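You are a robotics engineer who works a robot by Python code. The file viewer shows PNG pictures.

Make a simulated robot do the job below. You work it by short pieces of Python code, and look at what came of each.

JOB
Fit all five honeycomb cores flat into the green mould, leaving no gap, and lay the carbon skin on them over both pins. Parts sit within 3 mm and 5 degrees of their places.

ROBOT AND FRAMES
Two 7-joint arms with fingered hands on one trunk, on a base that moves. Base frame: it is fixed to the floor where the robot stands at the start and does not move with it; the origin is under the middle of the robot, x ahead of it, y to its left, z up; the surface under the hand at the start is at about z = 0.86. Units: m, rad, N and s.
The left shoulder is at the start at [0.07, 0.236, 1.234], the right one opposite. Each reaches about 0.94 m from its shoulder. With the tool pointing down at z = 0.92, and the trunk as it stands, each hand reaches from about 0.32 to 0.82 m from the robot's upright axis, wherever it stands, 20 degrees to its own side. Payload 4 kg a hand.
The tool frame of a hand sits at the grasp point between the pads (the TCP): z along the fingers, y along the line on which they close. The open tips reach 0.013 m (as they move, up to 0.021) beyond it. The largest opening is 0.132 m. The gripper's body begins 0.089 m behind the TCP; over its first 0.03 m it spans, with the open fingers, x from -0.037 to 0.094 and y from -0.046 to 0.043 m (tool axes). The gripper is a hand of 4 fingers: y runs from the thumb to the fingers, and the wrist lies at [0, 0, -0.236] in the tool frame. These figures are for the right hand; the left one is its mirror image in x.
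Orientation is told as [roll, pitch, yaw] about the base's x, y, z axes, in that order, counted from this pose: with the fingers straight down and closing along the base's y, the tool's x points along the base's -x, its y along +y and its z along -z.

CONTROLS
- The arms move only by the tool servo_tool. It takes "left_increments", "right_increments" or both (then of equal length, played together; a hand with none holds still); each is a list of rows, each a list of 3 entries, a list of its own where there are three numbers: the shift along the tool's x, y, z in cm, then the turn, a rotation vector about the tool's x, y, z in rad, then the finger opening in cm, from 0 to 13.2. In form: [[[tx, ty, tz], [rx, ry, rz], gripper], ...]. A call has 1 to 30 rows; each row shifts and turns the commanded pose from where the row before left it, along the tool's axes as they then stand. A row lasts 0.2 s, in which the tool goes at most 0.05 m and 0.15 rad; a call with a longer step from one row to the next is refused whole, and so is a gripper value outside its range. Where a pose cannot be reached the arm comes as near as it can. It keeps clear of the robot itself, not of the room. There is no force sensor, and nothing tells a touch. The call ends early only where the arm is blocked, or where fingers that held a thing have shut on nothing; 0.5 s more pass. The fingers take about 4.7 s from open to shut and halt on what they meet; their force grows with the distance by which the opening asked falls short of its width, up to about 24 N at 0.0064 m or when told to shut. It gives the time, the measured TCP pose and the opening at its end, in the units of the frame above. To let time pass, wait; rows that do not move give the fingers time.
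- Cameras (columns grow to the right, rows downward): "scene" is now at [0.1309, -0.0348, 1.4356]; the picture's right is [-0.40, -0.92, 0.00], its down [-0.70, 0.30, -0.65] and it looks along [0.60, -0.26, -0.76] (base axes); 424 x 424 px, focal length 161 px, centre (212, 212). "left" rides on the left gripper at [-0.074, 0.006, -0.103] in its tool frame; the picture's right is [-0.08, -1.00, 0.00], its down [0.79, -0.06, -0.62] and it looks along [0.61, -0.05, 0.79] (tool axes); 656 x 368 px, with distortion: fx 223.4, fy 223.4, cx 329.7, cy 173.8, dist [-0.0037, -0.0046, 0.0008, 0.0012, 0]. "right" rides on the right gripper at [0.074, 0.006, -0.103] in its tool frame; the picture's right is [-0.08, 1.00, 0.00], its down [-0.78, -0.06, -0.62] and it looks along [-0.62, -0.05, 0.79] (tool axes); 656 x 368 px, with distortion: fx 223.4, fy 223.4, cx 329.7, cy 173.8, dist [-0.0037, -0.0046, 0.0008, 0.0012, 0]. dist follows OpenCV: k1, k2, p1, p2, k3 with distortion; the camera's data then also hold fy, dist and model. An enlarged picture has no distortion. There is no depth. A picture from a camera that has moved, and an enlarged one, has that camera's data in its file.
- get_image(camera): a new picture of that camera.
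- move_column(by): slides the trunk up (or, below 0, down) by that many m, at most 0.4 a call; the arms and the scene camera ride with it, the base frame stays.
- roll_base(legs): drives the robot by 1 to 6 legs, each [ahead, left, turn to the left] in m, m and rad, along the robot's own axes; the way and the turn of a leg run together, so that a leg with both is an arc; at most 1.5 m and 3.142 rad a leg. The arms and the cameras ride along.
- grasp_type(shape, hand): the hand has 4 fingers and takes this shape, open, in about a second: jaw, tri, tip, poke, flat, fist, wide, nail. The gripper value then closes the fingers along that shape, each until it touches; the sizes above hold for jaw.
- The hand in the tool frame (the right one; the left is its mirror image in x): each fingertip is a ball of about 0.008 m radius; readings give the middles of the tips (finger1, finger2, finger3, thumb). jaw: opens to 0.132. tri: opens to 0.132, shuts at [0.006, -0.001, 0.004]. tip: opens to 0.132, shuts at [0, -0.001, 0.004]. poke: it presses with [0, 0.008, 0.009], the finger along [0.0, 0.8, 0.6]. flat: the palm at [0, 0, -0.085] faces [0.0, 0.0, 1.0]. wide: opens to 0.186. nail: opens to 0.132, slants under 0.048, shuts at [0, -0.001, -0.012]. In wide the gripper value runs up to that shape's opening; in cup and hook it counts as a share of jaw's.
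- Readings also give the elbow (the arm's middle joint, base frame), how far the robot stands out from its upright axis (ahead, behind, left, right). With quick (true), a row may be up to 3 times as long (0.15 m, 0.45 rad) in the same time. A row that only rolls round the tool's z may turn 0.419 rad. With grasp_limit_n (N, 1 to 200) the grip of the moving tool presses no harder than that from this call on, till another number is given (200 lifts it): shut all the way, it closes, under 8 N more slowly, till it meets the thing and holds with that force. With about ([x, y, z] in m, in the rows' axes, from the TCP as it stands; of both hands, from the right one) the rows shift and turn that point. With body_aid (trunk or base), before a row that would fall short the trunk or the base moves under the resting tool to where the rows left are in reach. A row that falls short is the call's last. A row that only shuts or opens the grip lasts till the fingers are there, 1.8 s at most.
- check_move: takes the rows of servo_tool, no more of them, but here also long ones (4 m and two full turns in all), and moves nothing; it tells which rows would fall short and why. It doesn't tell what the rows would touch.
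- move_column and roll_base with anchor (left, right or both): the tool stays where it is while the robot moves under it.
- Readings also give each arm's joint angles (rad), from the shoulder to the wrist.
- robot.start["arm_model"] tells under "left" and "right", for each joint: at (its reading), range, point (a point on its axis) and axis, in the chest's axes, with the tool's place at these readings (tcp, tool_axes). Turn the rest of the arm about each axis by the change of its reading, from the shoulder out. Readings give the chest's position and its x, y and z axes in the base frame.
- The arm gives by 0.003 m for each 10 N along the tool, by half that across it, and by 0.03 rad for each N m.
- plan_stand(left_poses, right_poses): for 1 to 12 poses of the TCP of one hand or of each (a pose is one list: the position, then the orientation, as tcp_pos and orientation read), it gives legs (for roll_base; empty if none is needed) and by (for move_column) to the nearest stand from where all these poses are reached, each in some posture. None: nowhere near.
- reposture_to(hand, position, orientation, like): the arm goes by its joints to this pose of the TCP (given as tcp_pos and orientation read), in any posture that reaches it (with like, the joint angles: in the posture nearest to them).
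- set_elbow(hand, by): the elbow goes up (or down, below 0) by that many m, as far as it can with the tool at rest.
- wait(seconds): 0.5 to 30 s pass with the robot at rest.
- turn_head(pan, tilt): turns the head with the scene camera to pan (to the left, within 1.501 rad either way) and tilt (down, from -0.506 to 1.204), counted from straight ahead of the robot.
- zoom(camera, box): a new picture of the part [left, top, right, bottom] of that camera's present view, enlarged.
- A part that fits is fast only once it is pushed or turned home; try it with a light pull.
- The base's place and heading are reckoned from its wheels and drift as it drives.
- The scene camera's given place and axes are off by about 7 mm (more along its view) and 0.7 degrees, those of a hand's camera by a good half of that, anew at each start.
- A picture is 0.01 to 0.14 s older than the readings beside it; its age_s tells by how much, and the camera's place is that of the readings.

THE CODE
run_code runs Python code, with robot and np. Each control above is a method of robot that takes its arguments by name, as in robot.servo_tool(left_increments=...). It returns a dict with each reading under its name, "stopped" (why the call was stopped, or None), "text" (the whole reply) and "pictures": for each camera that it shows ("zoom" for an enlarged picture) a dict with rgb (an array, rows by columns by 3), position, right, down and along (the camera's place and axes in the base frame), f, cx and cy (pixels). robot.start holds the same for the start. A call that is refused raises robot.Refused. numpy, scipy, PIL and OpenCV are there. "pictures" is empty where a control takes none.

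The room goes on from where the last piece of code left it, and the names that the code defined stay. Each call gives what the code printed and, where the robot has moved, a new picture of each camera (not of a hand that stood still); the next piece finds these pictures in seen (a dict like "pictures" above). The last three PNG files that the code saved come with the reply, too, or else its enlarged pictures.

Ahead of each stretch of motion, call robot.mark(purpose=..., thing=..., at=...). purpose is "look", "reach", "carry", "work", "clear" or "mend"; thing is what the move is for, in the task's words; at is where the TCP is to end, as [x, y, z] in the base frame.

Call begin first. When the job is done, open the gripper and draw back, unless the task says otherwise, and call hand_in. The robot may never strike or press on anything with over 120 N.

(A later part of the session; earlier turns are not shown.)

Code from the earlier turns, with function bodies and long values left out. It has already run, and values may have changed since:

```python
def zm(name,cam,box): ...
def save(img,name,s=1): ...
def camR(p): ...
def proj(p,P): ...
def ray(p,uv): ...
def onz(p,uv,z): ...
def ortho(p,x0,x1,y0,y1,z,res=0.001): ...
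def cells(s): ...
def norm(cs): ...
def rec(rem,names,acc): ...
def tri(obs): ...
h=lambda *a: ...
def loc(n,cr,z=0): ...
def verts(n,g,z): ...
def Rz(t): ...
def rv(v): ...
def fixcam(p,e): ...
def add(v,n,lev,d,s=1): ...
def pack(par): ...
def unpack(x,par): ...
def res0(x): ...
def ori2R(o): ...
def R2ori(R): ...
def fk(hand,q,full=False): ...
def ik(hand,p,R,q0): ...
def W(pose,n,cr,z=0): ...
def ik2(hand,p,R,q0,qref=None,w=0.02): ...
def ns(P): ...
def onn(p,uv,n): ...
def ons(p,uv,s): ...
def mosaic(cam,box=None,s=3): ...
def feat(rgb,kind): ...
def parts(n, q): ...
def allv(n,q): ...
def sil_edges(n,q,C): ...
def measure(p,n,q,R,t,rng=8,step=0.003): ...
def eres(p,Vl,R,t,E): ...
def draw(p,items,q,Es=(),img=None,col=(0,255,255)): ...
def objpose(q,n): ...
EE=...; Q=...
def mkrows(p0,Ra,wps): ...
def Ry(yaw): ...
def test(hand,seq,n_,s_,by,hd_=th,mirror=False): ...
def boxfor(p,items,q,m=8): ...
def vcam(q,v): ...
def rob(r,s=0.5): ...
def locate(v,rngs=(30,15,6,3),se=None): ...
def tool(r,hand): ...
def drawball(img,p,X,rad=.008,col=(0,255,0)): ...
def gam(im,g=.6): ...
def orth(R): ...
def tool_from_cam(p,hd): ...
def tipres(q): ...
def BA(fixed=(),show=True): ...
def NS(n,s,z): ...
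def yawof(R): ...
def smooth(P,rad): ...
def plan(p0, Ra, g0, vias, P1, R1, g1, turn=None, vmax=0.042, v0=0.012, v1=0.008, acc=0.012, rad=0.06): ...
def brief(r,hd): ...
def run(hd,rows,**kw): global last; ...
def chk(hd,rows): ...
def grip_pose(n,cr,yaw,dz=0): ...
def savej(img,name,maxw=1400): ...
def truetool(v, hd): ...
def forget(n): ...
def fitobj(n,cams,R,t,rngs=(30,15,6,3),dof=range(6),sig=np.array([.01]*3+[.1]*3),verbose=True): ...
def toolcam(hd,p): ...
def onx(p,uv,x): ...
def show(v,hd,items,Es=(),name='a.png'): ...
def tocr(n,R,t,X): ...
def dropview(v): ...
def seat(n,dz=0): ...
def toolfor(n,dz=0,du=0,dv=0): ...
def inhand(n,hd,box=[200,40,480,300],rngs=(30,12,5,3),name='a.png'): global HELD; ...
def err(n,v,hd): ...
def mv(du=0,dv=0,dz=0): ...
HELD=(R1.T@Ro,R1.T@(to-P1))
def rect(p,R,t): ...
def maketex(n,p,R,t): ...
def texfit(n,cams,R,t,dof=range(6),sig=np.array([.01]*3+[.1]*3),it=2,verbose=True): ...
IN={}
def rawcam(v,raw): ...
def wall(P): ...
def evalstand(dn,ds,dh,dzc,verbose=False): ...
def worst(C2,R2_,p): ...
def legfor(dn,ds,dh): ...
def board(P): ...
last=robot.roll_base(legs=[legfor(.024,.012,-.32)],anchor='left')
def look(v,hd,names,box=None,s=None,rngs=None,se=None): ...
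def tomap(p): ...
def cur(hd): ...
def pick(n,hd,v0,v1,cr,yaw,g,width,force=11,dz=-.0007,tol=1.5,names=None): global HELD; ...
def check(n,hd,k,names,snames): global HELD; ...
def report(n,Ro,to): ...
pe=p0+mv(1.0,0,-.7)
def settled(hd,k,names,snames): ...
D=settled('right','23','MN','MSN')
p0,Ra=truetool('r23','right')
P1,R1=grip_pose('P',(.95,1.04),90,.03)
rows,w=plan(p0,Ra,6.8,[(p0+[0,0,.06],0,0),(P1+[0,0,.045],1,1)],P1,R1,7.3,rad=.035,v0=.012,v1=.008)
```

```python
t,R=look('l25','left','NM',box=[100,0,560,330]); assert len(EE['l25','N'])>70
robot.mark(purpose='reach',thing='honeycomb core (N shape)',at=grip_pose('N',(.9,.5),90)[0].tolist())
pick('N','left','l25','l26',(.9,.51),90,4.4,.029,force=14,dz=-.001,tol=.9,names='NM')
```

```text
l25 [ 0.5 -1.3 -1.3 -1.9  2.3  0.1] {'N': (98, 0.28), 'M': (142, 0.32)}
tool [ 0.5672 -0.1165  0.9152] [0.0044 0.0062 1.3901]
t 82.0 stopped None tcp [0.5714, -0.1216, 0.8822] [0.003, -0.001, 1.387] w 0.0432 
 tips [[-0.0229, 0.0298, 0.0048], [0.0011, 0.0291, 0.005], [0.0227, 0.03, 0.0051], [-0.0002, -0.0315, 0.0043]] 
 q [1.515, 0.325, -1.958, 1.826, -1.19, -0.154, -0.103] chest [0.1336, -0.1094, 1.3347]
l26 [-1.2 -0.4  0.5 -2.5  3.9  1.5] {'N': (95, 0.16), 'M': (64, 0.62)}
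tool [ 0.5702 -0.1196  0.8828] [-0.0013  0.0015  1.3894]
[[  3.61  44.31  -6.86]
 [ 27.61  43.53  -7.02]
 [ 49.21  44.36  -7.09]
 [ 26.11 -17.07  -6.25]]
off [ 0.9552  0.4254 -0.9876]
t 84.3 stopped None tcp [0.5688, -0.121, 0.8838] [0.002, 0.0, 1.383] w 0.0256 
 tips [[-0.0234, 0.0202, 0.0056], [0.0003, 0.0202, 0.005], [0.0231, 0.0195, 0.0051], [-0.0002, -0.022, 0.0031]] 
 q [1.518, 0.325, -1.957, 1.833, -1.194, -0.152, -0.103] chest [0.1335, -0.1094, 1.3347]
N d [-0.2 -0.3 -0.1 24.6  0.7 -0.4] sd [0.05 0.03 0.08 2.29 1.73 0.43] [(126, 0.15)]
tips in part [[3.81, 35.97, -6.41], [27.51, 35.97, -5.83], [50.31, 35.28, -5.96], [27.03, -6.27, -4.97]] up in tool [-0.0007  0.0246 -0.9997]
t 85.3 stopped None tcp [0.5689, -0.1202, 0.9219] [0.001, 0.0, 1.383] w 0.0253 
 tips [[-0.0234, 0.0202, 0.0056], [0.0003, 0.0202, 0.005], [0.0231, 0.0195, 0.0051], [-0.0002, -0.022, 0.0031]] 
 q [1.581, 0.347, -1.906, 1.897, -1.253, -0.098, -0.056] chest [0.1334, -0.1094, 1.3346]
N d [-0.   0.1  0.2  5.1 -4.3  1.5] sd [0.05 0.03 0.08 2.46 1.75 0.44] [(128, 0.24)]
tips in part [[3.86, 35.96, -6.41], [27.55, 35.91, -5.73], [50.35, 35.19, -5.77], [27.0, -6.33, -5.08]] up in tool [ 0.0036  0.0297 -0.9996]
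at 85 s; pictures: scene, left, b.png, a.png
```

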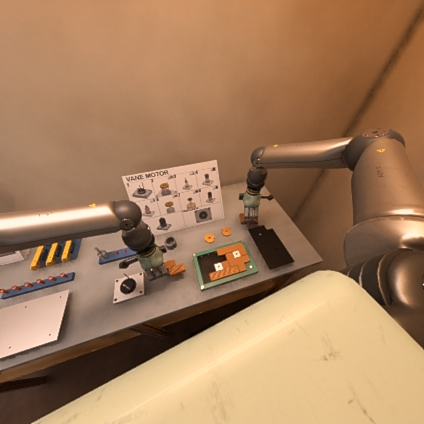

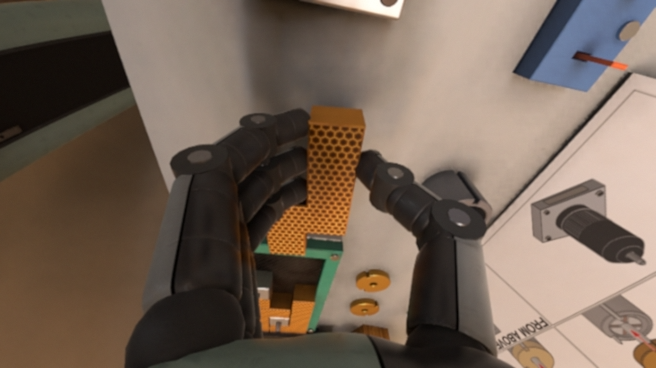

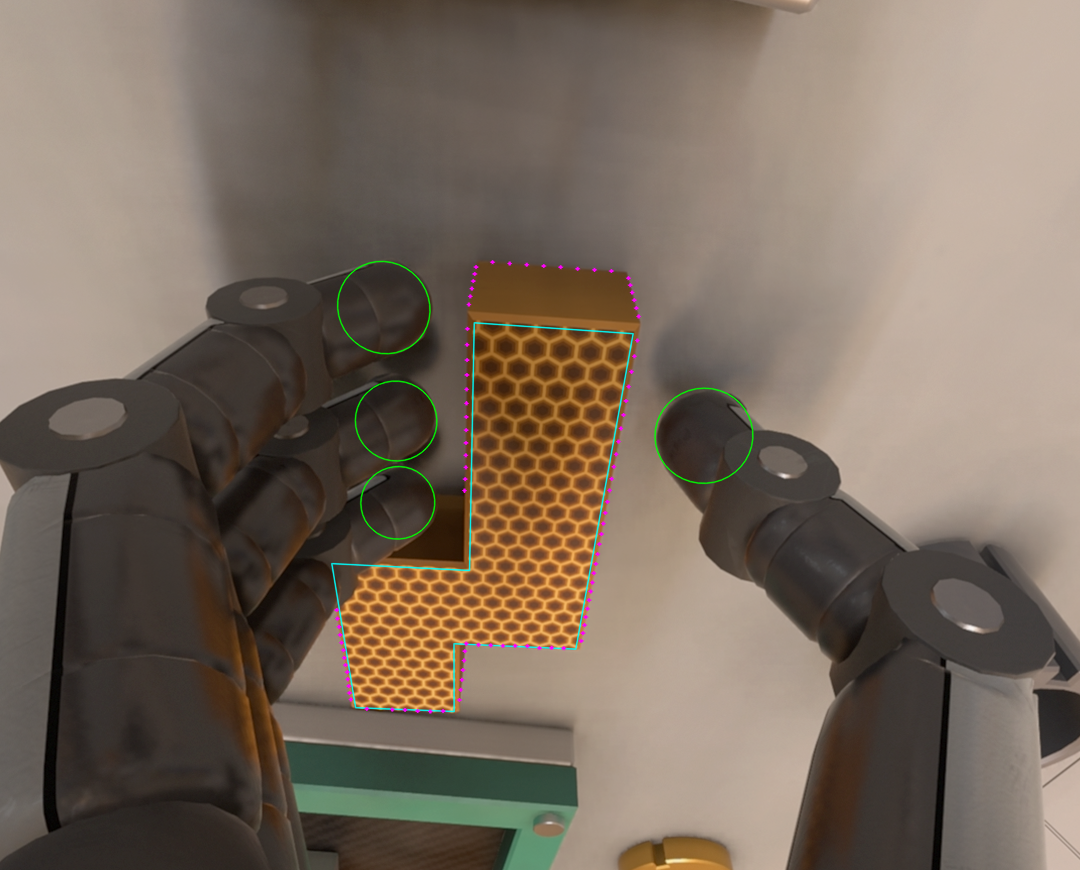

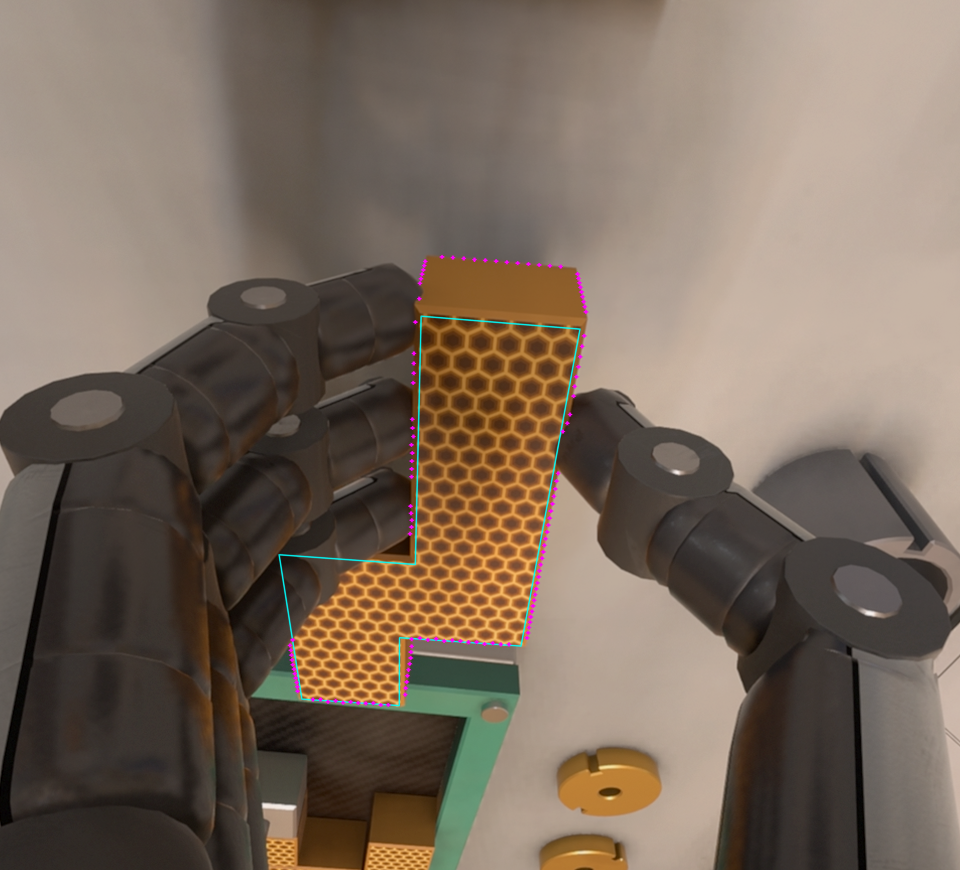

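```python
p0,Ra=cur('left'); P1,R1=toolfor('N',.031,du=-.0003,dv=-.0002)
rows,w=plan(p0,Ra,0,[(p0+NS(0,-.01,.035),.1,1),(P1+[0,0,.03],1,1)],P1,R1,0,rad=.03,v0=.016,v1=.006,vmax=.036)
if chk('left',rows):
    run('left',rows); R2,t2=check('N','left','27','MS','MS')
```

```text
9 every row is in reach
t 87.6 stopped None tcp [0.5221, -0.2943, 0.9283] [0.03, -0.001, 1.287] w 0.0253 
 tips [[-0.0234, 0.0202, 0.0056], [0.0003, 0.0202, 0.005], [0.0231, 0.0195, 0.0051], [-0.0002, -0.022, 0.0031]] 
 q [1.635, -0.175, -1.943, 1.517, -1.19, 0.11, 0.01] chest [0.1326, -0.1103, 1.337]
l27 [-0.3  0.3 -1.3  3.3  0.5 -0.2] {'M': (183, 0.09), 'S': (96, 0.04)}
tool [ 0.5211 -0.2916  0.9295] [ 0.0314 -0.0028  1.2898]
s27 [ 0.7  0.1 -0.4  0.6 -1.9 -0.1] {'M': (264, 0.3), 'S': (98, 0.06)}
N: du -1.10..-1.04  dv 1.88..2.00  dz 31.42..32.19  yaw 1.0 mrad
N tex d [-0.1 -0.3 -0.4 -4.5  1.6 -0.2] [('left', 276, 0.11), ('scene', 155, 0.15)]
N: du -0.66..-0.61  dv 1.87..1.97  dz 31.31..31.51  yaw 0.8 mrad
L tex d [-0.1  0.3 -0.   0.2  2.9 -1.6] [('left', 213, 0.08), ('scene', 272, 0.09)]
L: du -0.73..-0.71  dv -0.70..-0.66  dz -0.01..0.13  yaw -0.3 mrad
F tex d [ -0.1   0.3  -0.3 -12.6  -0.7  -0.3] [('left', 83, 0.08), ('scene', 291, 0.12)]
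F: du -0.70..-0.58  dv 0.08..0.21  dz -0.14..0.16  yaw 1.4 mrad
Y tex d [-0.5  0.6  1.  -1.4 -5.5  0.7] [('scene', 326, 0.03)]
Y: du -1.09..-0.91  dv -0.01..0.35  dz 1.04..1.51  yaw 3.0 mrad
at 88 s; pictures: scene, left, a.png, b.png
```

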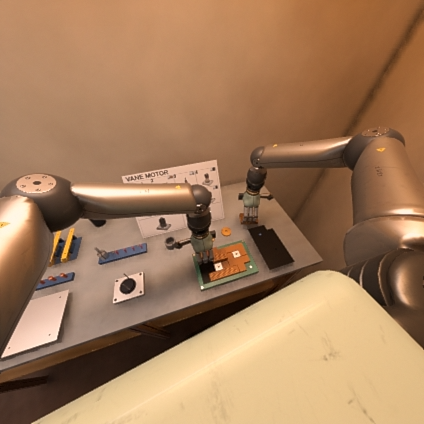

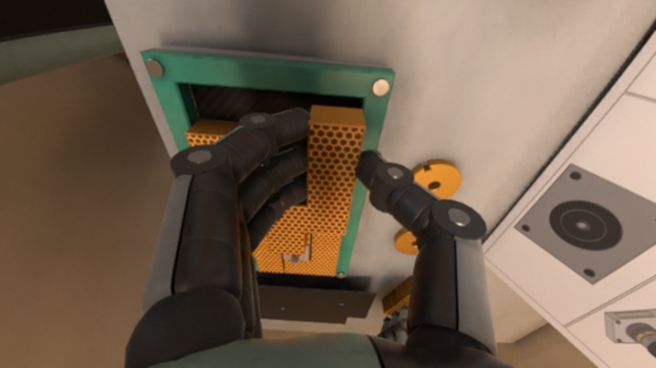

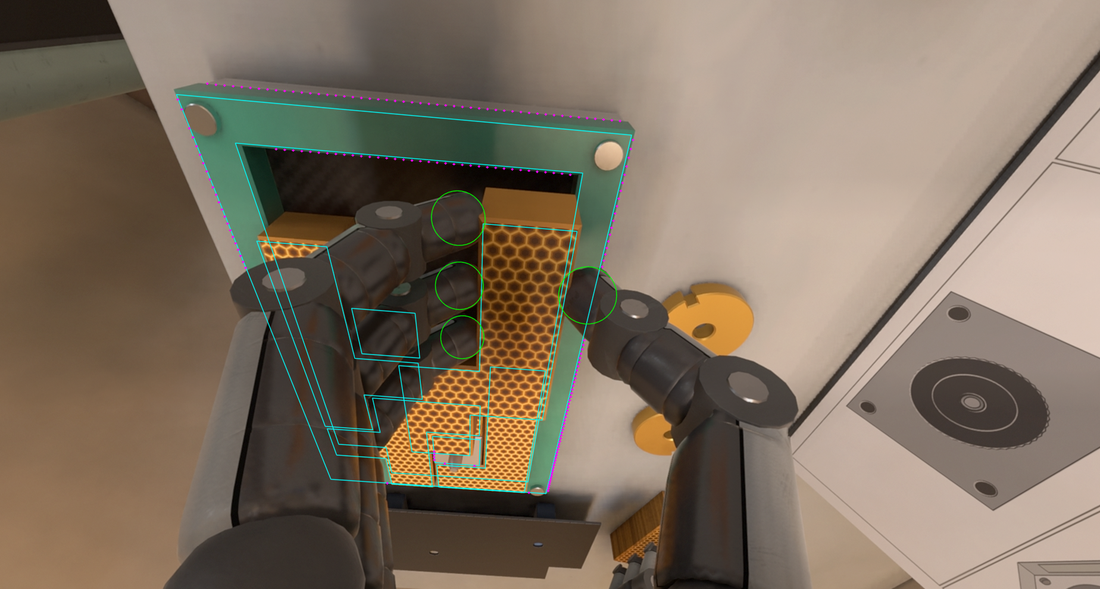

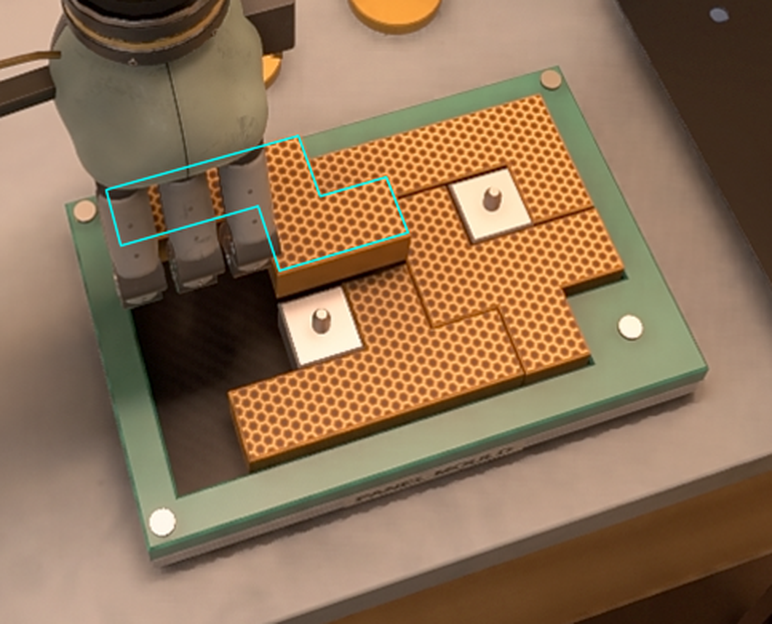

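```python
p0,Ra=truetool('l27','left')
run('left',mkrows(p0,Ra,[(p0+mv(.1,-2.0,-z),Ra,0) for z in (2.7,5.4)]))
R2,t2=check('N','left','28','MS','MS')
```

```text
t 88.4 stopped None tcp [0.5232, -0.2953, 0.9219] [0.03, 0.001, 1.287] w 0.0256 
 tips [[-0.0234, 0.0202, 0.0056], [0.0003, 0.0202, 0.005], [0.0231, 0.0195, 0.0051], [-0.0002, -0.022, 0.0031]] 
 q [1.625, -0.18, -1.953, 1.499, -1.182, 0.106, 0.0] chest [0.1326, -0.1104, 1.3369]
l28 [-0.1 -0.  -0.8  1.2  0.4 -2. ] {'M': (183, 0.08), 'S': (81, 0.04)}
tool [ 0.5231 -0.2934  0.9234] [ 0.0312 -0.0021  1.289 ]
s28 [ 0.9  0.5 -0.4  1.1 -1.9 -0.2] {'M': (268, 0.29), 'S': (98, 0.05)}
N: du 0.10..0.11  dv -0.44..-0.42  dz 25.38..26.06  yaw 0.2 mrad
N tex d [ 0.  -0.3 -0.3 -4.1  1.4 -0. ] [('left', 276, 0.1), ('scene', 153, 0.19)]
N: du 0.50..0.51  dv -0.56..-0.54  dz 25.28..25.45  yaw 0.1 mrad
L tex d [ 0.  -0.  -0.  -0.1  0.2  0. ] [('left', 226, 0.1), ('scene', 272, 0.14)]
L: du -0.71..-0.69  dv -0.71..-0.68  dz -0.04..0.08  yaw -0.3 mrad
F tex d [-0.  -0.  -0.  -1.4 -1.9  0.5] [('left', 85, 0.15), ('scene', 292, 0.13)]
F: du -0.71..-0.54  dv 0.06..0.23  dz -0.26..0.19  yaw 1.9 mrad
Y tex d [-0.1  0.   0.1  1.4 -0.9  0.6] [('scene', 326, 0.03)]
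Y: du -1.14..-0.92  dv 0.06..0.49  dz 1.08..1.73  yaw 3.6 mrad
at 88 s; pictures: scene, left, a.png, b.png
```

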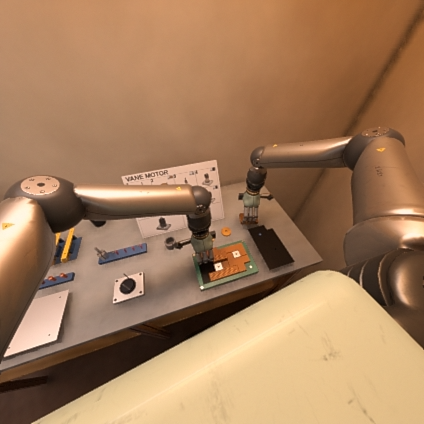

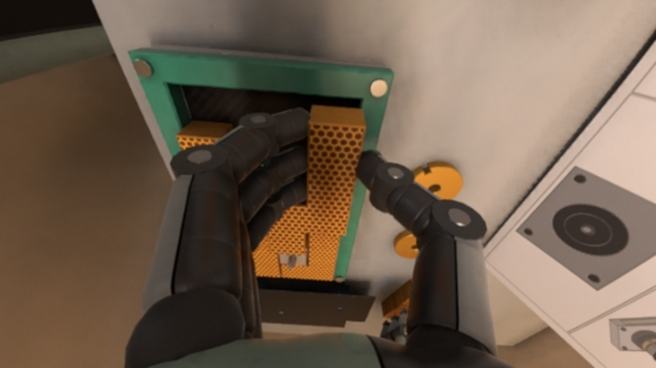

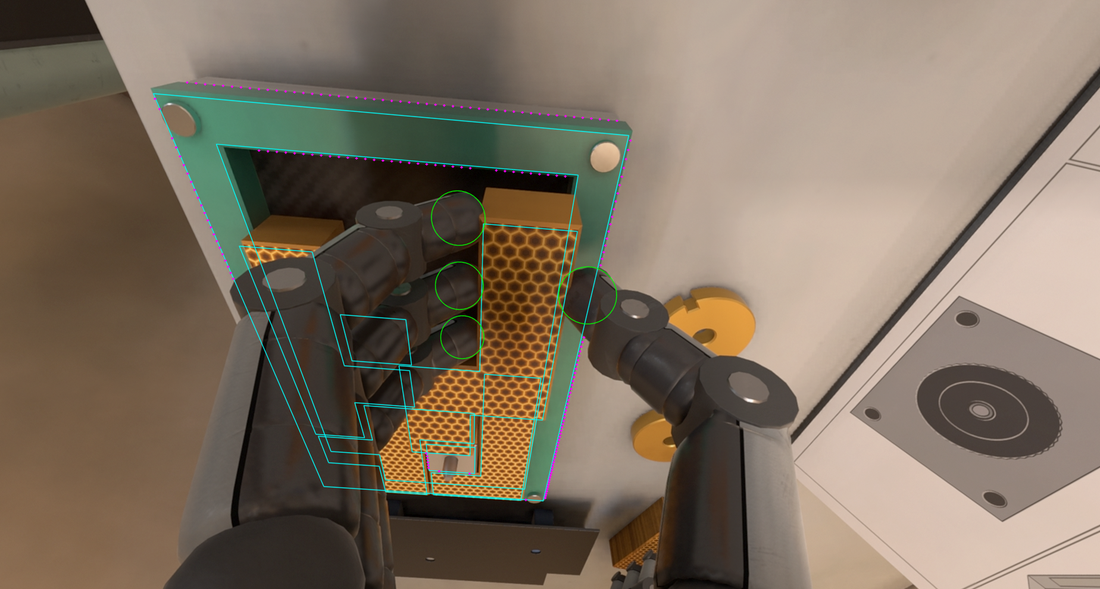

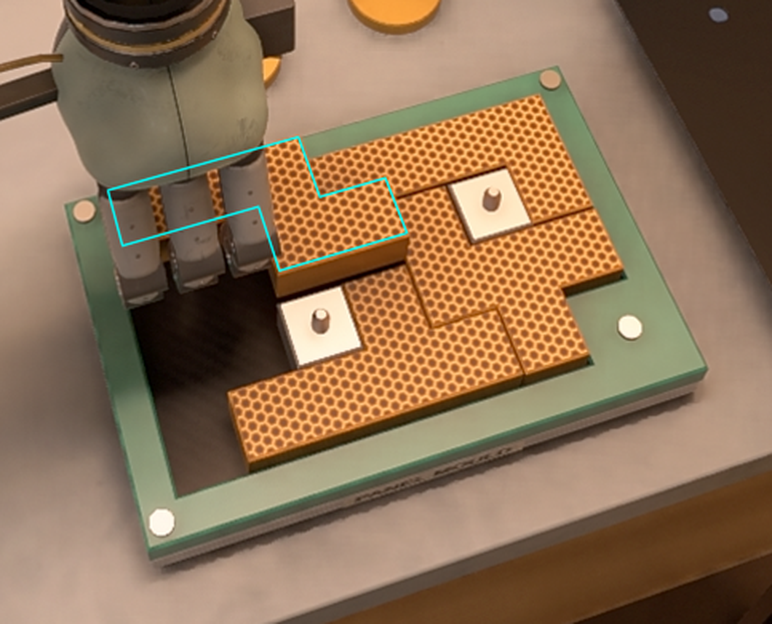

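```python
p0,Ra=truetool('l28','left')
rows=mkrows(p0,Ra,[(p0+mv(a,b,-z),Ra,0) for a,b,z in ((-.55,.3,1.5),(-.55,.35,4.5),(-.4,.45,8),(-.3,.5,12),(-.2,.5,16.5),(-.1,.4,21))]); run('left',rows)
R2,t2=check('N','left','29','MS','MS')
```

```text
t 89.9 stopped None tcp [0.5225, -0.2956, 0.9024] [0.03, 0.001, 1.287] w 0.0257 
 tips [[-0.0234, 0.0202, 0.0056], [0.0003, 0.0202, 0.005], [0.0231, 0.0195, 0.0051], [-0.0002, -0.022, 0.0031]] 
 q [1.588, -0.192, -1.981, 1.471, -1.161, 0.082, -0.012] chest [0.1326, -0.1102, 1.337]
l29 [-1.   0.4 -0.9  1.2  0.2 -0.6] {'M': (188, 0.1), 'S': (19, 0.19)}
tool [ 0.5213 -0.2933  0.9038] [ 0.0307 -0.0025  1.2896]
s29 [ 0.9  0.4 -0.5  0.9 -2.  -0. ] {'M': (274, 0.28), 'S': (98, 0.06)}
N: du 0.54..0.59  dv 1.24..1.33  dz 5.74..6.47  yaw 0.8 mrad
N tex d [ 0.2 -0.3 -0.2 -4.3  2.5  2.6] [('left', 276, 0.07), ('scene', 152, 0.19)]
N: du 0.81..1.01  dv 0.83..1.23  dz 5.81..5.99  yaw 3.4 mrad
L tex d [-0.4 -1.3  0.1 -0.3 -0.6  1.6] [('left', 279, 0.1), ('scene', 294, 0.17)]
L: du 0.65..0.73  dv -0.76..-0.61  dz 0.07..0.16  yaw 1.3 mrad
F tex d [ -0.5  -1.    0.1   1.6   0.8 -11.4] [('left', 112, 0.21), ('scene', 294, 0.2)]
F: du 0.01..0.86  dv -0.03..0.82  dz -0.14..0.17  yaw -9.5 mrad
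Y tex d [-0.4  0.2  0.2  0.5 -0.3 -0.1] [('scene', 326, 0.03)]
Y: du -1.23..-1.02  dv 0.53..0.95  dz 1.29..2.00  yaw 3.5 mrad
at 90 s; pictures: scene, left, a.png, b.png
```

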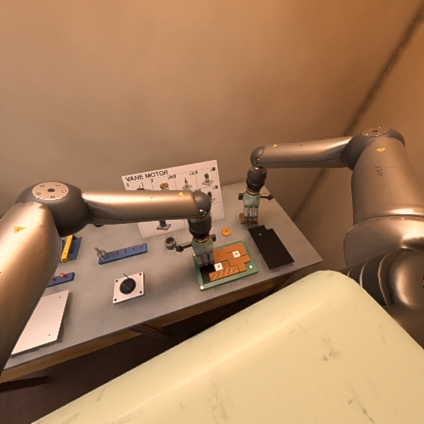

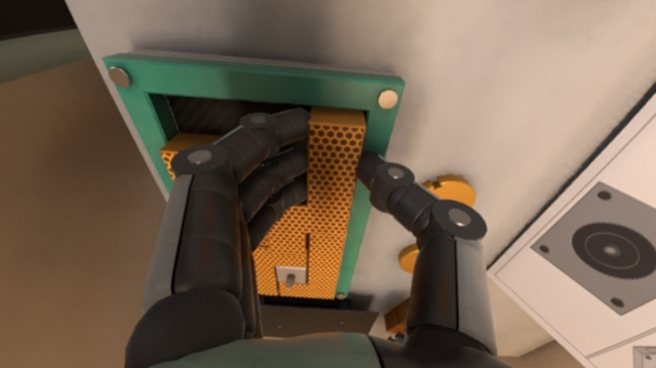

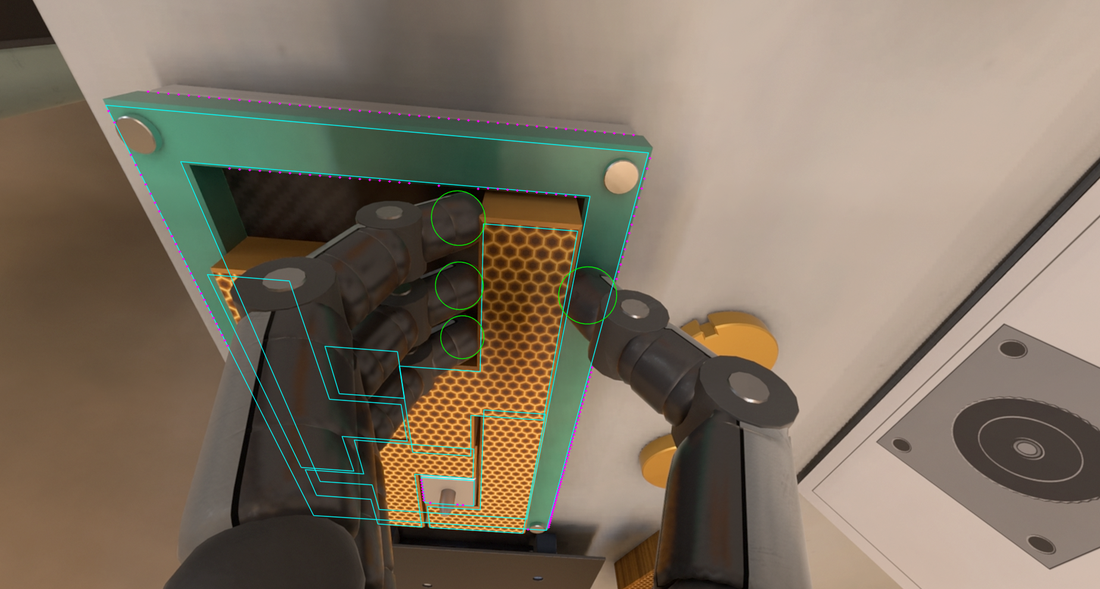

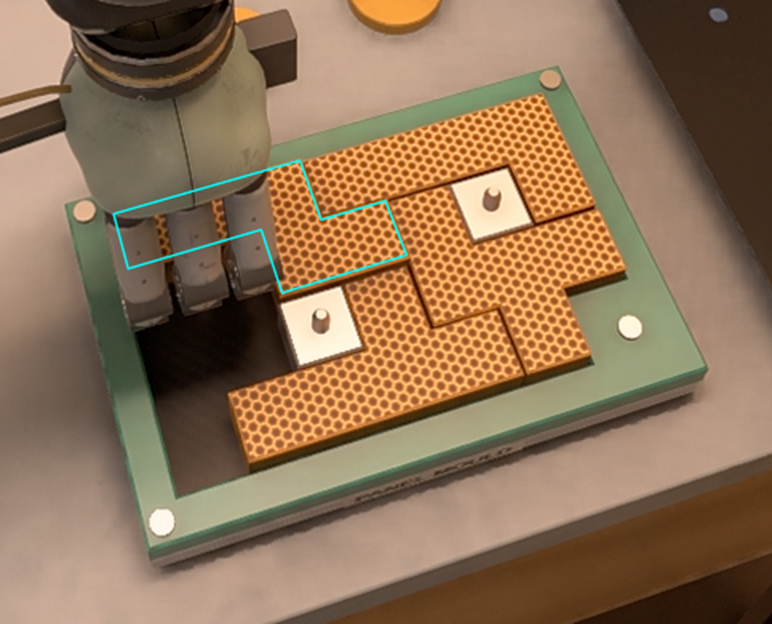

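```python
p0,Ra=truetool('l29','left'); pe=p0+mv(-.3,-1.5,-1.0)
run('left',mkrows(p0,Ra,[(pe,Ra,0),(pe,Ra,0),(pe,Ra,4.0)]))
IN['Y']=seat('Y',.0003); IN['N']=seat('N',.0005); D=settled('left','30','MS','MS')
assert D['N'][:,2].max()<2
p0,Ra=truetool('l30','left'); P1=NS(.57,.10,1.03)
rows,w=plan(p0,Ra,4.0,[(p0+[0,0,.07],0,0)],P1,Ry(yawof(Ra)),4.0,rad=.04,v0=.012,v1=.01)
if chk('left',rows):
    robot.mark(purpose='clear',thing='honeycomb core (N shape)',at=P1.tolist()); run('left',rows)
    D=settled('left','31','MS','MS')
```

```text
t 91.9 stopped None tcp [0.5248, -0.295, 0.901] [0.028, 0.001, 1.287] w 0.0405 
 tips [[-0.0224, 0.028, 0.0062], [0.0002, 0.0284, 0.0056], [0.0233, 0.0283, 0.0048], [-0.0002, -0.0308, 0.0041]] 
 q [1.588, -0.19, -1.983, 1.468, -1.157, 0.082, -0.017] chest [0.1325, -0.1102, 1.3369]
l30 [-1.5  0.4 -0.7  3.5  0.6 -1.1] {'M': (188, 0.09), 'S': (18, 0.12)}
tool [ 0.5233 -0.2929  0.9025] [ 0.0297 -0.0023  1.2897]
s30 [ 0.7  0.1 -0.5  0.6 -1.9 -0.2] {'M': (266, 0.31), 'S': (98, 0.06)}
L tex d [ 0.  -0.  -0.   0.2 -0.1  0.1] [('left', 285, 0.09), ('scene', 294, 0.14)]
L: du 0.66..0.74  dv -0.79..-0.62  dz 0.01..0.12  yaw 1.4 mrad
F tex d [ 0.  -0.  -0.   1.5  1.6  0.2] [('left', 184, 0.12), ('scene', 294, 0.21)]
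F: du 0.03..0.86  dv -0.05..0.77  dz -0.07..0.08  yaw -9.3 mrad
Y tex d [-0.4  1.3  1.5  3.3 -7.   3.8] [('scene', 326, 0.03)]
Y: du -1.25..-1.02  dv 0.52..0.98  dz 1.35..2.13  yaw 3.8 mrad
N tex d [ 0.1  0.7 -0.3  4.7  1.5  2.5] [('left', 286, 0.08), ('scene', 144, 0.29)]
N: du -0.72..-0.57  dv -0.05..0.24  dz -0.03..0.45  yaw 2.5 mrad
10 every row is in reach
t 94.2 stopped None tcp [0.5774, -0.0666, 1.0275] [0.006, 0.004, 1.286] w 0.0394 
 tips [[-0.0224, 0.028, 0.0062], [0.0002, 0.0284, 0.0056], [0.0233, 0.0283, 0.0048], [-0.0002, -0.0298, 0.0031]] 
 q [1.932, 0.504, -1.984, 2.108, -1.208, 0.155, -0.119] chest [0.1329, -0.1086, 1.3357]
l31 [ 0.1 -1.5 -0.3  0.5  1.2  0.7] {'M': (246, 0.11), 'S': (144, 0.04)}
tool [ 0.5758 -0.0636  1.0285] [0.005  0.0031 1.2898]
s31 [ 1.2 -0.5 -1.  -0.  -2.6  0.2] {'M': (316, 0.34), 'S': (98, 0.09)}
L tex d [-0.1  0.1 -0.  -1.7 -0.7  0.1] [('left', 269, 0.04), ('scene', 294, 0.05)]
L: du 0.62..0.71  dv -0.73..-0.55  dz -0.02..0.08  yaw 1.5 mrad
F tex d [-0.1  0.1 -0.1 -1.7  0.1 -0.1] [('left', 278, 0.05), ('scene', 294, 0.15)]
F: du -0.00..0.83  dv 0.02..0.85  dz -0.20..0.10  yaw -9.3 mrad
Y tex d [-0.5  0.4  1.1  2.8  5.4 -0.2] [('left', 279, 0.59), ('scene', 326, 0.32)]
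Y: du -1.70..-1.48  dv 1.11..1.54  dz 2.54..3.29  yaw 3.6 mrad
N tex d [-0.1  0.2 -0.2 -3.6 -1.4  0.6] [('left', 292, 0.03), ('scene', 293, 0.07)]
N: du -0.87..-0.68  dv 0.02..0.39  dz -0.02..0.09  yaw 3.1 mrad
at 94 s; pictures: scene, left, c.png
```

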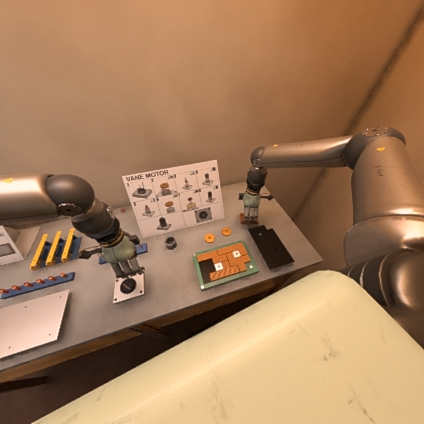

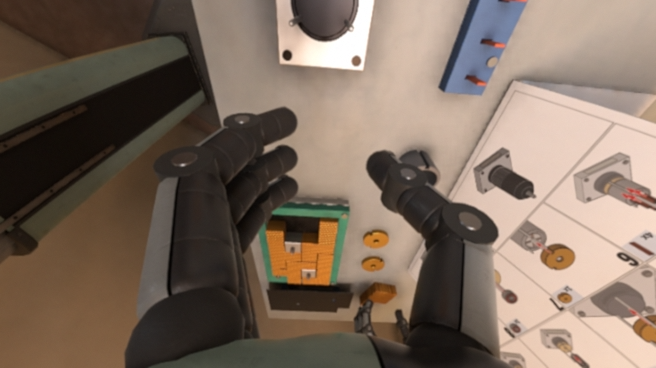

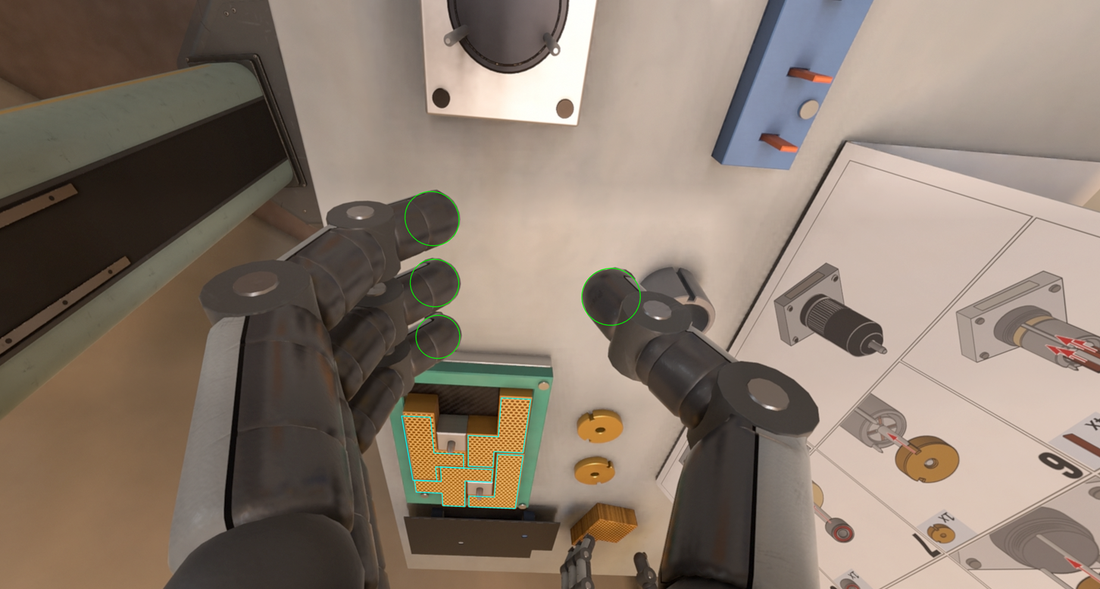

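```python
cams=[vcam(Q,'l31'),vcam(Q,'s31')]
Rs,ts=seat('Y'); IN['Y']=texfit('Y',cams,Rs,ts+mv(-.6,0,0)); report('Y',*IN['Y'])
a=mosaic('left',[250,190,360,315],6); save(gam(a['rgb'],.8),'a.png',1.4)
```

```text
Y tex d [-0.   0.2 -0.1 -2.1 -0.9  1.9] [('left', 326, 0.05), ('scene', 326, 0.12)]
Y: du -0.88..-0.77  dv 0.00..0.23  dz -0.26..-0.01  yaw 1.9 mrad
at 94 s; pictures: a.png
```

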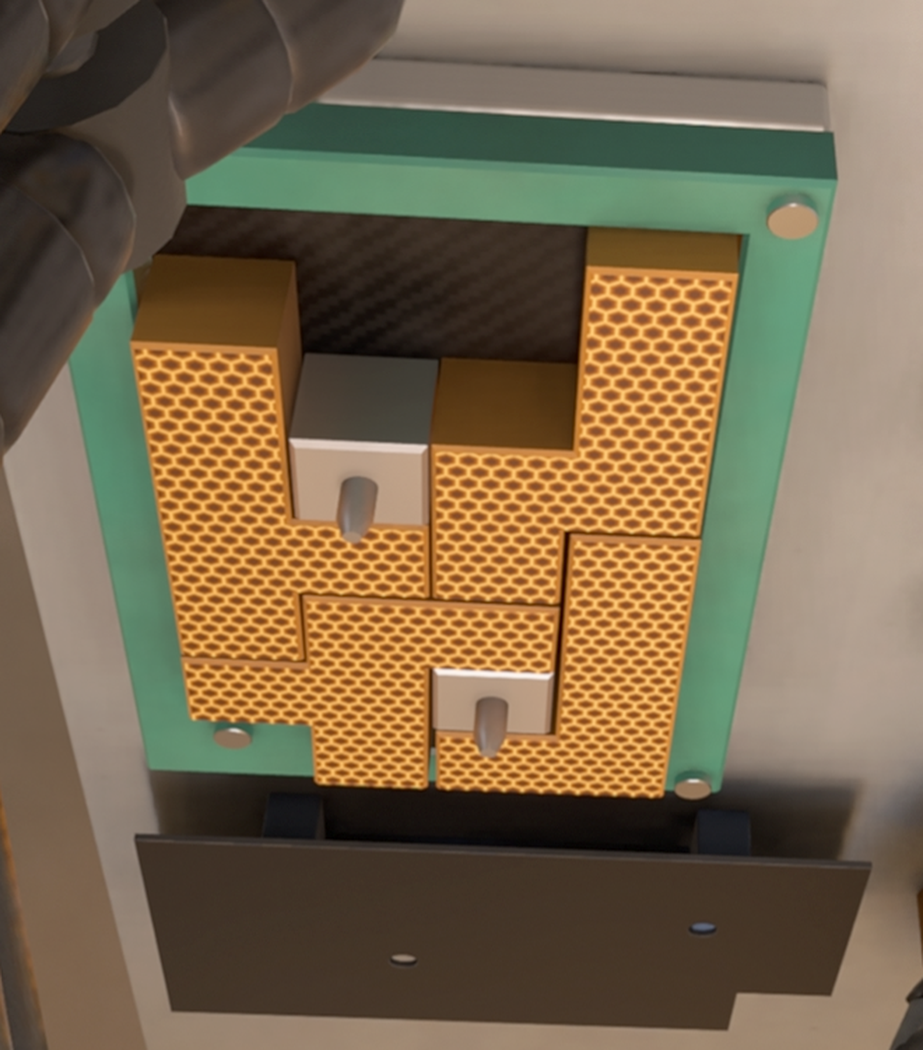

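```python
t,R=look('r32','right','PMS',box=[100,0,656,330]); assert len(EE['r32','P'])>70
robot.mark(purpose='reach',thing='honeycomb core (P shape)',at=grip_pose('P',(.95,1.01),90)[0].tolist())
pick('P','right','r32','r33',(.95,1.01),90,7.0,.059,force=11,dz=-.0003,tol=1.5,names='PM')
print('wall',wall(last['right_elbow']))
```

```text
r32 [-0.2  0.6  0.6 -0.5  3.8 -0.2] {'P': (103, 0.19), 'M': (95, 0.3), 'S': (30, 0.65)}
tool [ 0.5918 -0.5924  0.9173] [-0.0056 -0.0061  1.0072]
t 95.9 stopped None tcp [0.5952, -0.5951, 0.8833] [-0.005, 0.001, 1.005] w 0.0704 
 tips [[0.0232, 0.0433, 0.0052], [0.0, 0.0429, 0.0049], [-0.0226, 0.0433, 0.0054], [-0.0005, -0.0451, 0.003]] 
 q [1.637, 0.909, -2.14, 1.475, -1.058, 0.082, -0.597] chest [0.133, -0.1089, 1.3357]
r33 [ 0.4 -0.3  0.8 -2.5 -1.5  1.1] {'P': (100, 0.11)}
tool [ 0.5955 -0.5935  0.8832] [-0.0047 -0.0022  1.0043]
[[ 51.1   72.65  -7.  ]
 [ 27.9   72.2   -6.65]
 [  5.3   72.55  -7.1 ]
 [ 27.59 -15.79  -4.33]]
off [ 1.0906 -0.1017 -1.2477]
t 97.4 stopped None tcp [0.5944, -0.5954, 0.8836] [0.006, 0.003, 1.005] w 0.0545 
 tips [[0.023, 0.0363, 0.0044], [-0.0002, 0.0365, 0.0049], [-0.022, 0.0356, 0.0049], [-0.0003, -0.0357, 0.0029]] 
 q [1.639, 0.909, -2.14, 1.468, -1.063, 0.094, -0.602] chest [0.1331, -0.1089, 1.3357]
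P d [-0.6  0.5 -0.8  8.9  2.2 -2.4] sd [0.03 0.02 0.04 1.83 1.64 0.47] [(120, 0.11)]
tips in part [[51.97, 66.23, -5.28], [28.77, 66.37, -5.73], [6.97, 65.42, -5.69], [28.85, -5.84, -4.37]] up in tool [-0.0022  0.0089 -1.    ]
t 98.5 stopped None tcp [0.5935, -0.5954, 0.9229] [0.006, 0.001, 1.005] w 0.0545 
 tips [[0.023, 0.0363, 0.0044], [-0.0002, 0.0365, 0.0049], [-0.022, 0.0356, 0.0049], [-0.0003, -0.0357, 0.0029]] 
 q [1.714, 0.944, -2.115, 1.525, -1.148, 0.105, -0.593] chest [0.1328, -0.1089, 1.3356]
P d [-0.  -0.   0.1  0.7 -2.3  0. ] sd [0.03 0.02 0.04 1.83 1.65 0.45] [(132, 0.12)]
tips in part [[51.99, 66.24, -5.12], [28.79, 66.39, -5.62], [6.99, 65.43, -5.63], [28.86, -5.83, -4.31]] up in tool [ 0.0001  0.0096 -1.    ]
wall [0.281]
at 98 s; pictures: scene, right, b.png, a.png
```

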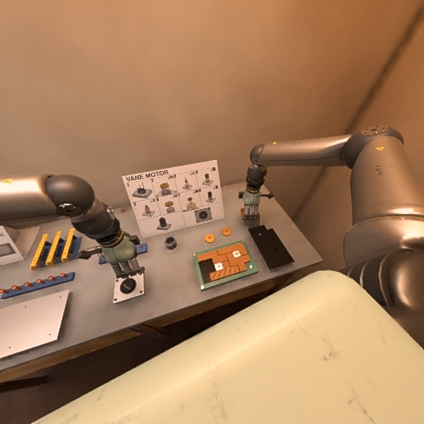

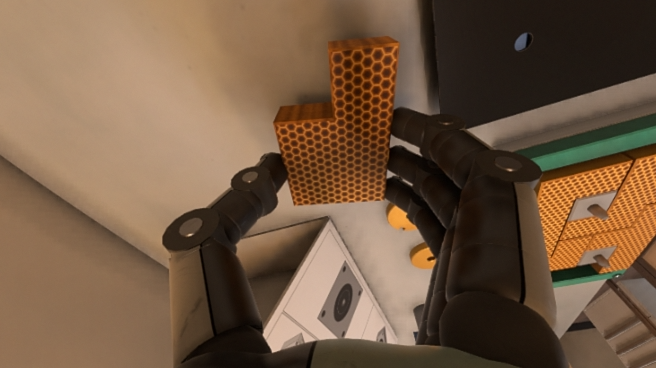

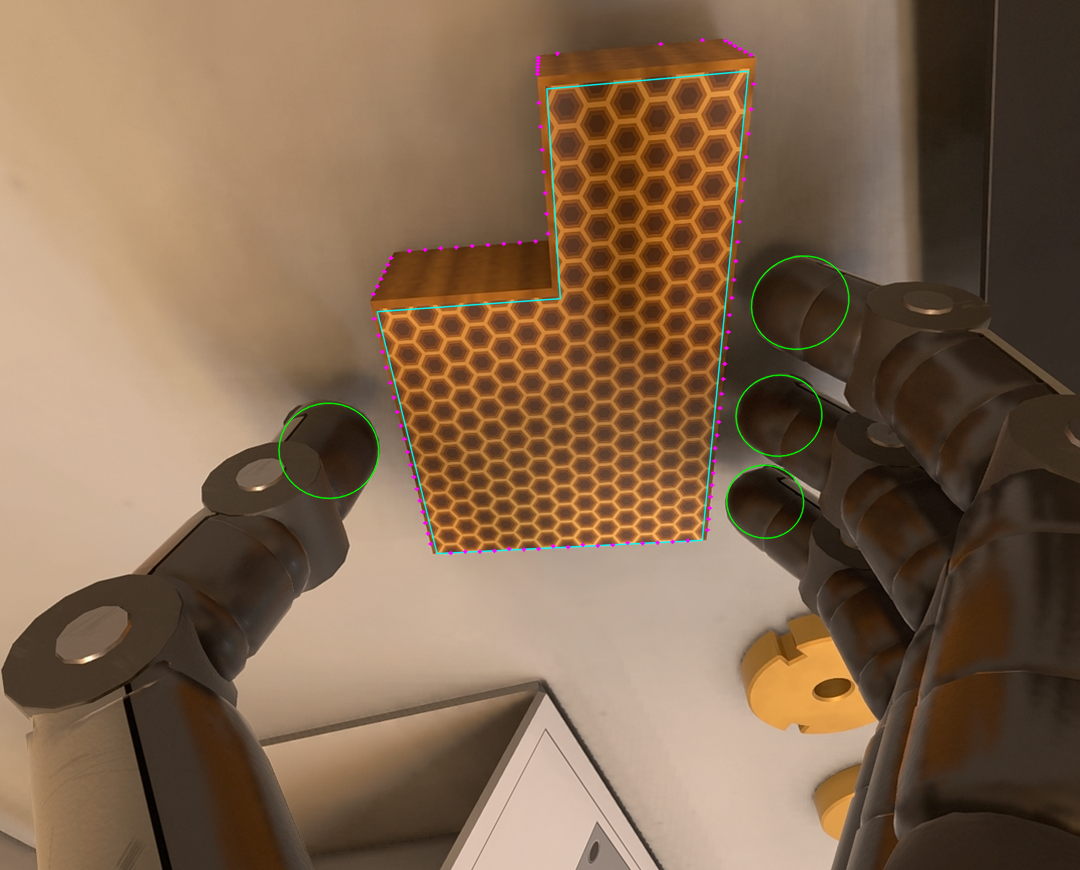

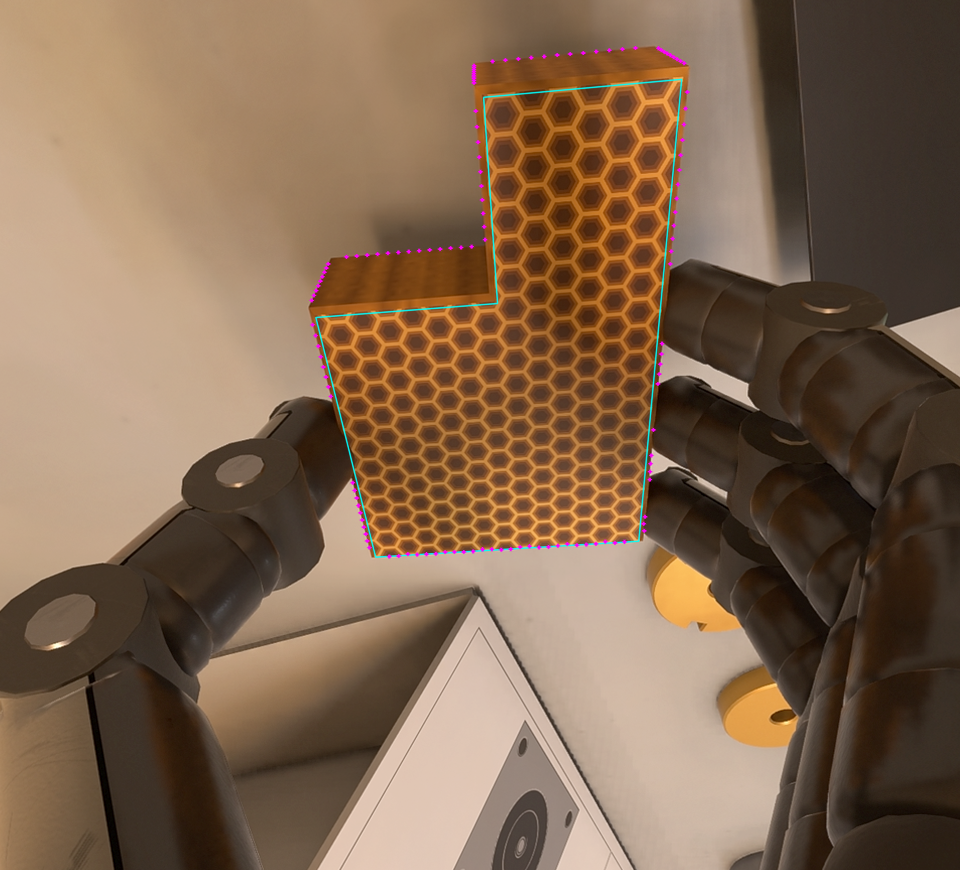

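```python
def check(n,hd,k,names,snames):
    v=hd[0]+k; look(v,hd,names,box=[40,0,656,330]); look('s'+k,'scene',snames); look('l'+k,'left','M',box=[240,170,380,320],s=5,rngs=(15,6,3))
    t,R=truetool(v,hd); Ro,to=R@HELD[0],R@HELD[1]+t; report(n,Ro,to); cams=[vcam(Q,v),vcam(Q,'s'+k),vcam(Q,'l'+k)]
    R2,t2=texfit(n,cams,Ro,to); report(n,R2,t2)
    for m in IN:
        IN[m]=texfit(m,cams,*IN[m],sig=np.array([.003,.003,.0002,.003,.003,.03]),verbose=False); report(m,*IN[m])
    items=[(n,R2,t2)]+[(m,*IN[m]) for m in IN]
    show(v,hd,items+[('M',*objpose(Q,'M'))],[EE[v,'M']])
    save(draw(cams[2],items[:1],Q,img=gam(cams[2]['rgb'],.8)),'b.png'); return R2,t2
p0,Ra=cur('right'); P1,R1=toolfor('P',.031,du=-.0003,dv=.0002)
rows,w=plan(p0,Ra,0,[(p0+NS(-.01,.01,.04),.1,1),(P1+[0,0,.04],1,1)],P1,R1,0,rad=.035,v0=.018,v1=.006)
if chk('right',rows):
    run('right',rows); print('wall',wall(last['right_elbow'])); R2,t2=check('P','right','34','M','M')
```

```text
13 every row is in reach
t 102.1 stopped None tcp [0.4795, -0.286, 0.9281] [0.006, 0.0, -0.28] w 0.0545 
 tips [[0.023, 0.0363, 0.0044], [-0.0002, 0.0365, 0.0049], [-0.022, 0.0356, 0.0049], [-0.0003, -0.0357, 0.0029]] 
 q [1.66, 0.511, -2.012, 2.194, -1.194, -0.166, 1.747] chest [0.1339, -0.1077, 1.3341]
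wall [0.4356]
r34 [ 0.1 -0.7 -0.2 -0.8  1.7 -2.4] {'M': (217, 0.12)}
tool [ 0.4796 -0.2841  0.929 ] [ 0.005   0.0002 -0.2797]
s34 [-0.1 -2.3 -0.9 -2.2 -0.8  0.3] {'M': (207, 0.18)}
l34 [-0.2 -0.  -0.4  1.1  0.2 -0.4] {'M': (188, 0.08)}
tool [ 0.5763 -0.0634  1.0287] [-0.0003  0.0025  1.2896]
P: du 0.49..1.02  dv 0.15..0.50  dz 31.09..31.37  yaw 5.9 mrad
P tex d [ 0.2 -0.  -0.2 -4.4 -3.1 -1.3] [('right', 349, 0.24), ('scene', 170, 0.58), ('left', 33, 0.29)]
P: du 0.56..0.97  dv -0.11..0.16  dz 30.56..31.39  yaw 4.6 mrad
L: du 0.72..0.83  dv -0.86..-0.62  dz 0.01..0.14  yaw 2.0 mrad
F: du -0.16..0.71  dv -0.05..0.83  dz 0.19..0.35  yaw -9.8 mrad
Y: du -0.95..-0.83  dv -0.07..0.18  dz 0.28..0.47  yaw 2.0 mrad
N: du -0.73..-0.54  dv -0.08..0.30  dz -0.01..0.20  yaw 3.2 mrad
at 102 s; pictures: scene, right, a.png, b.png
```

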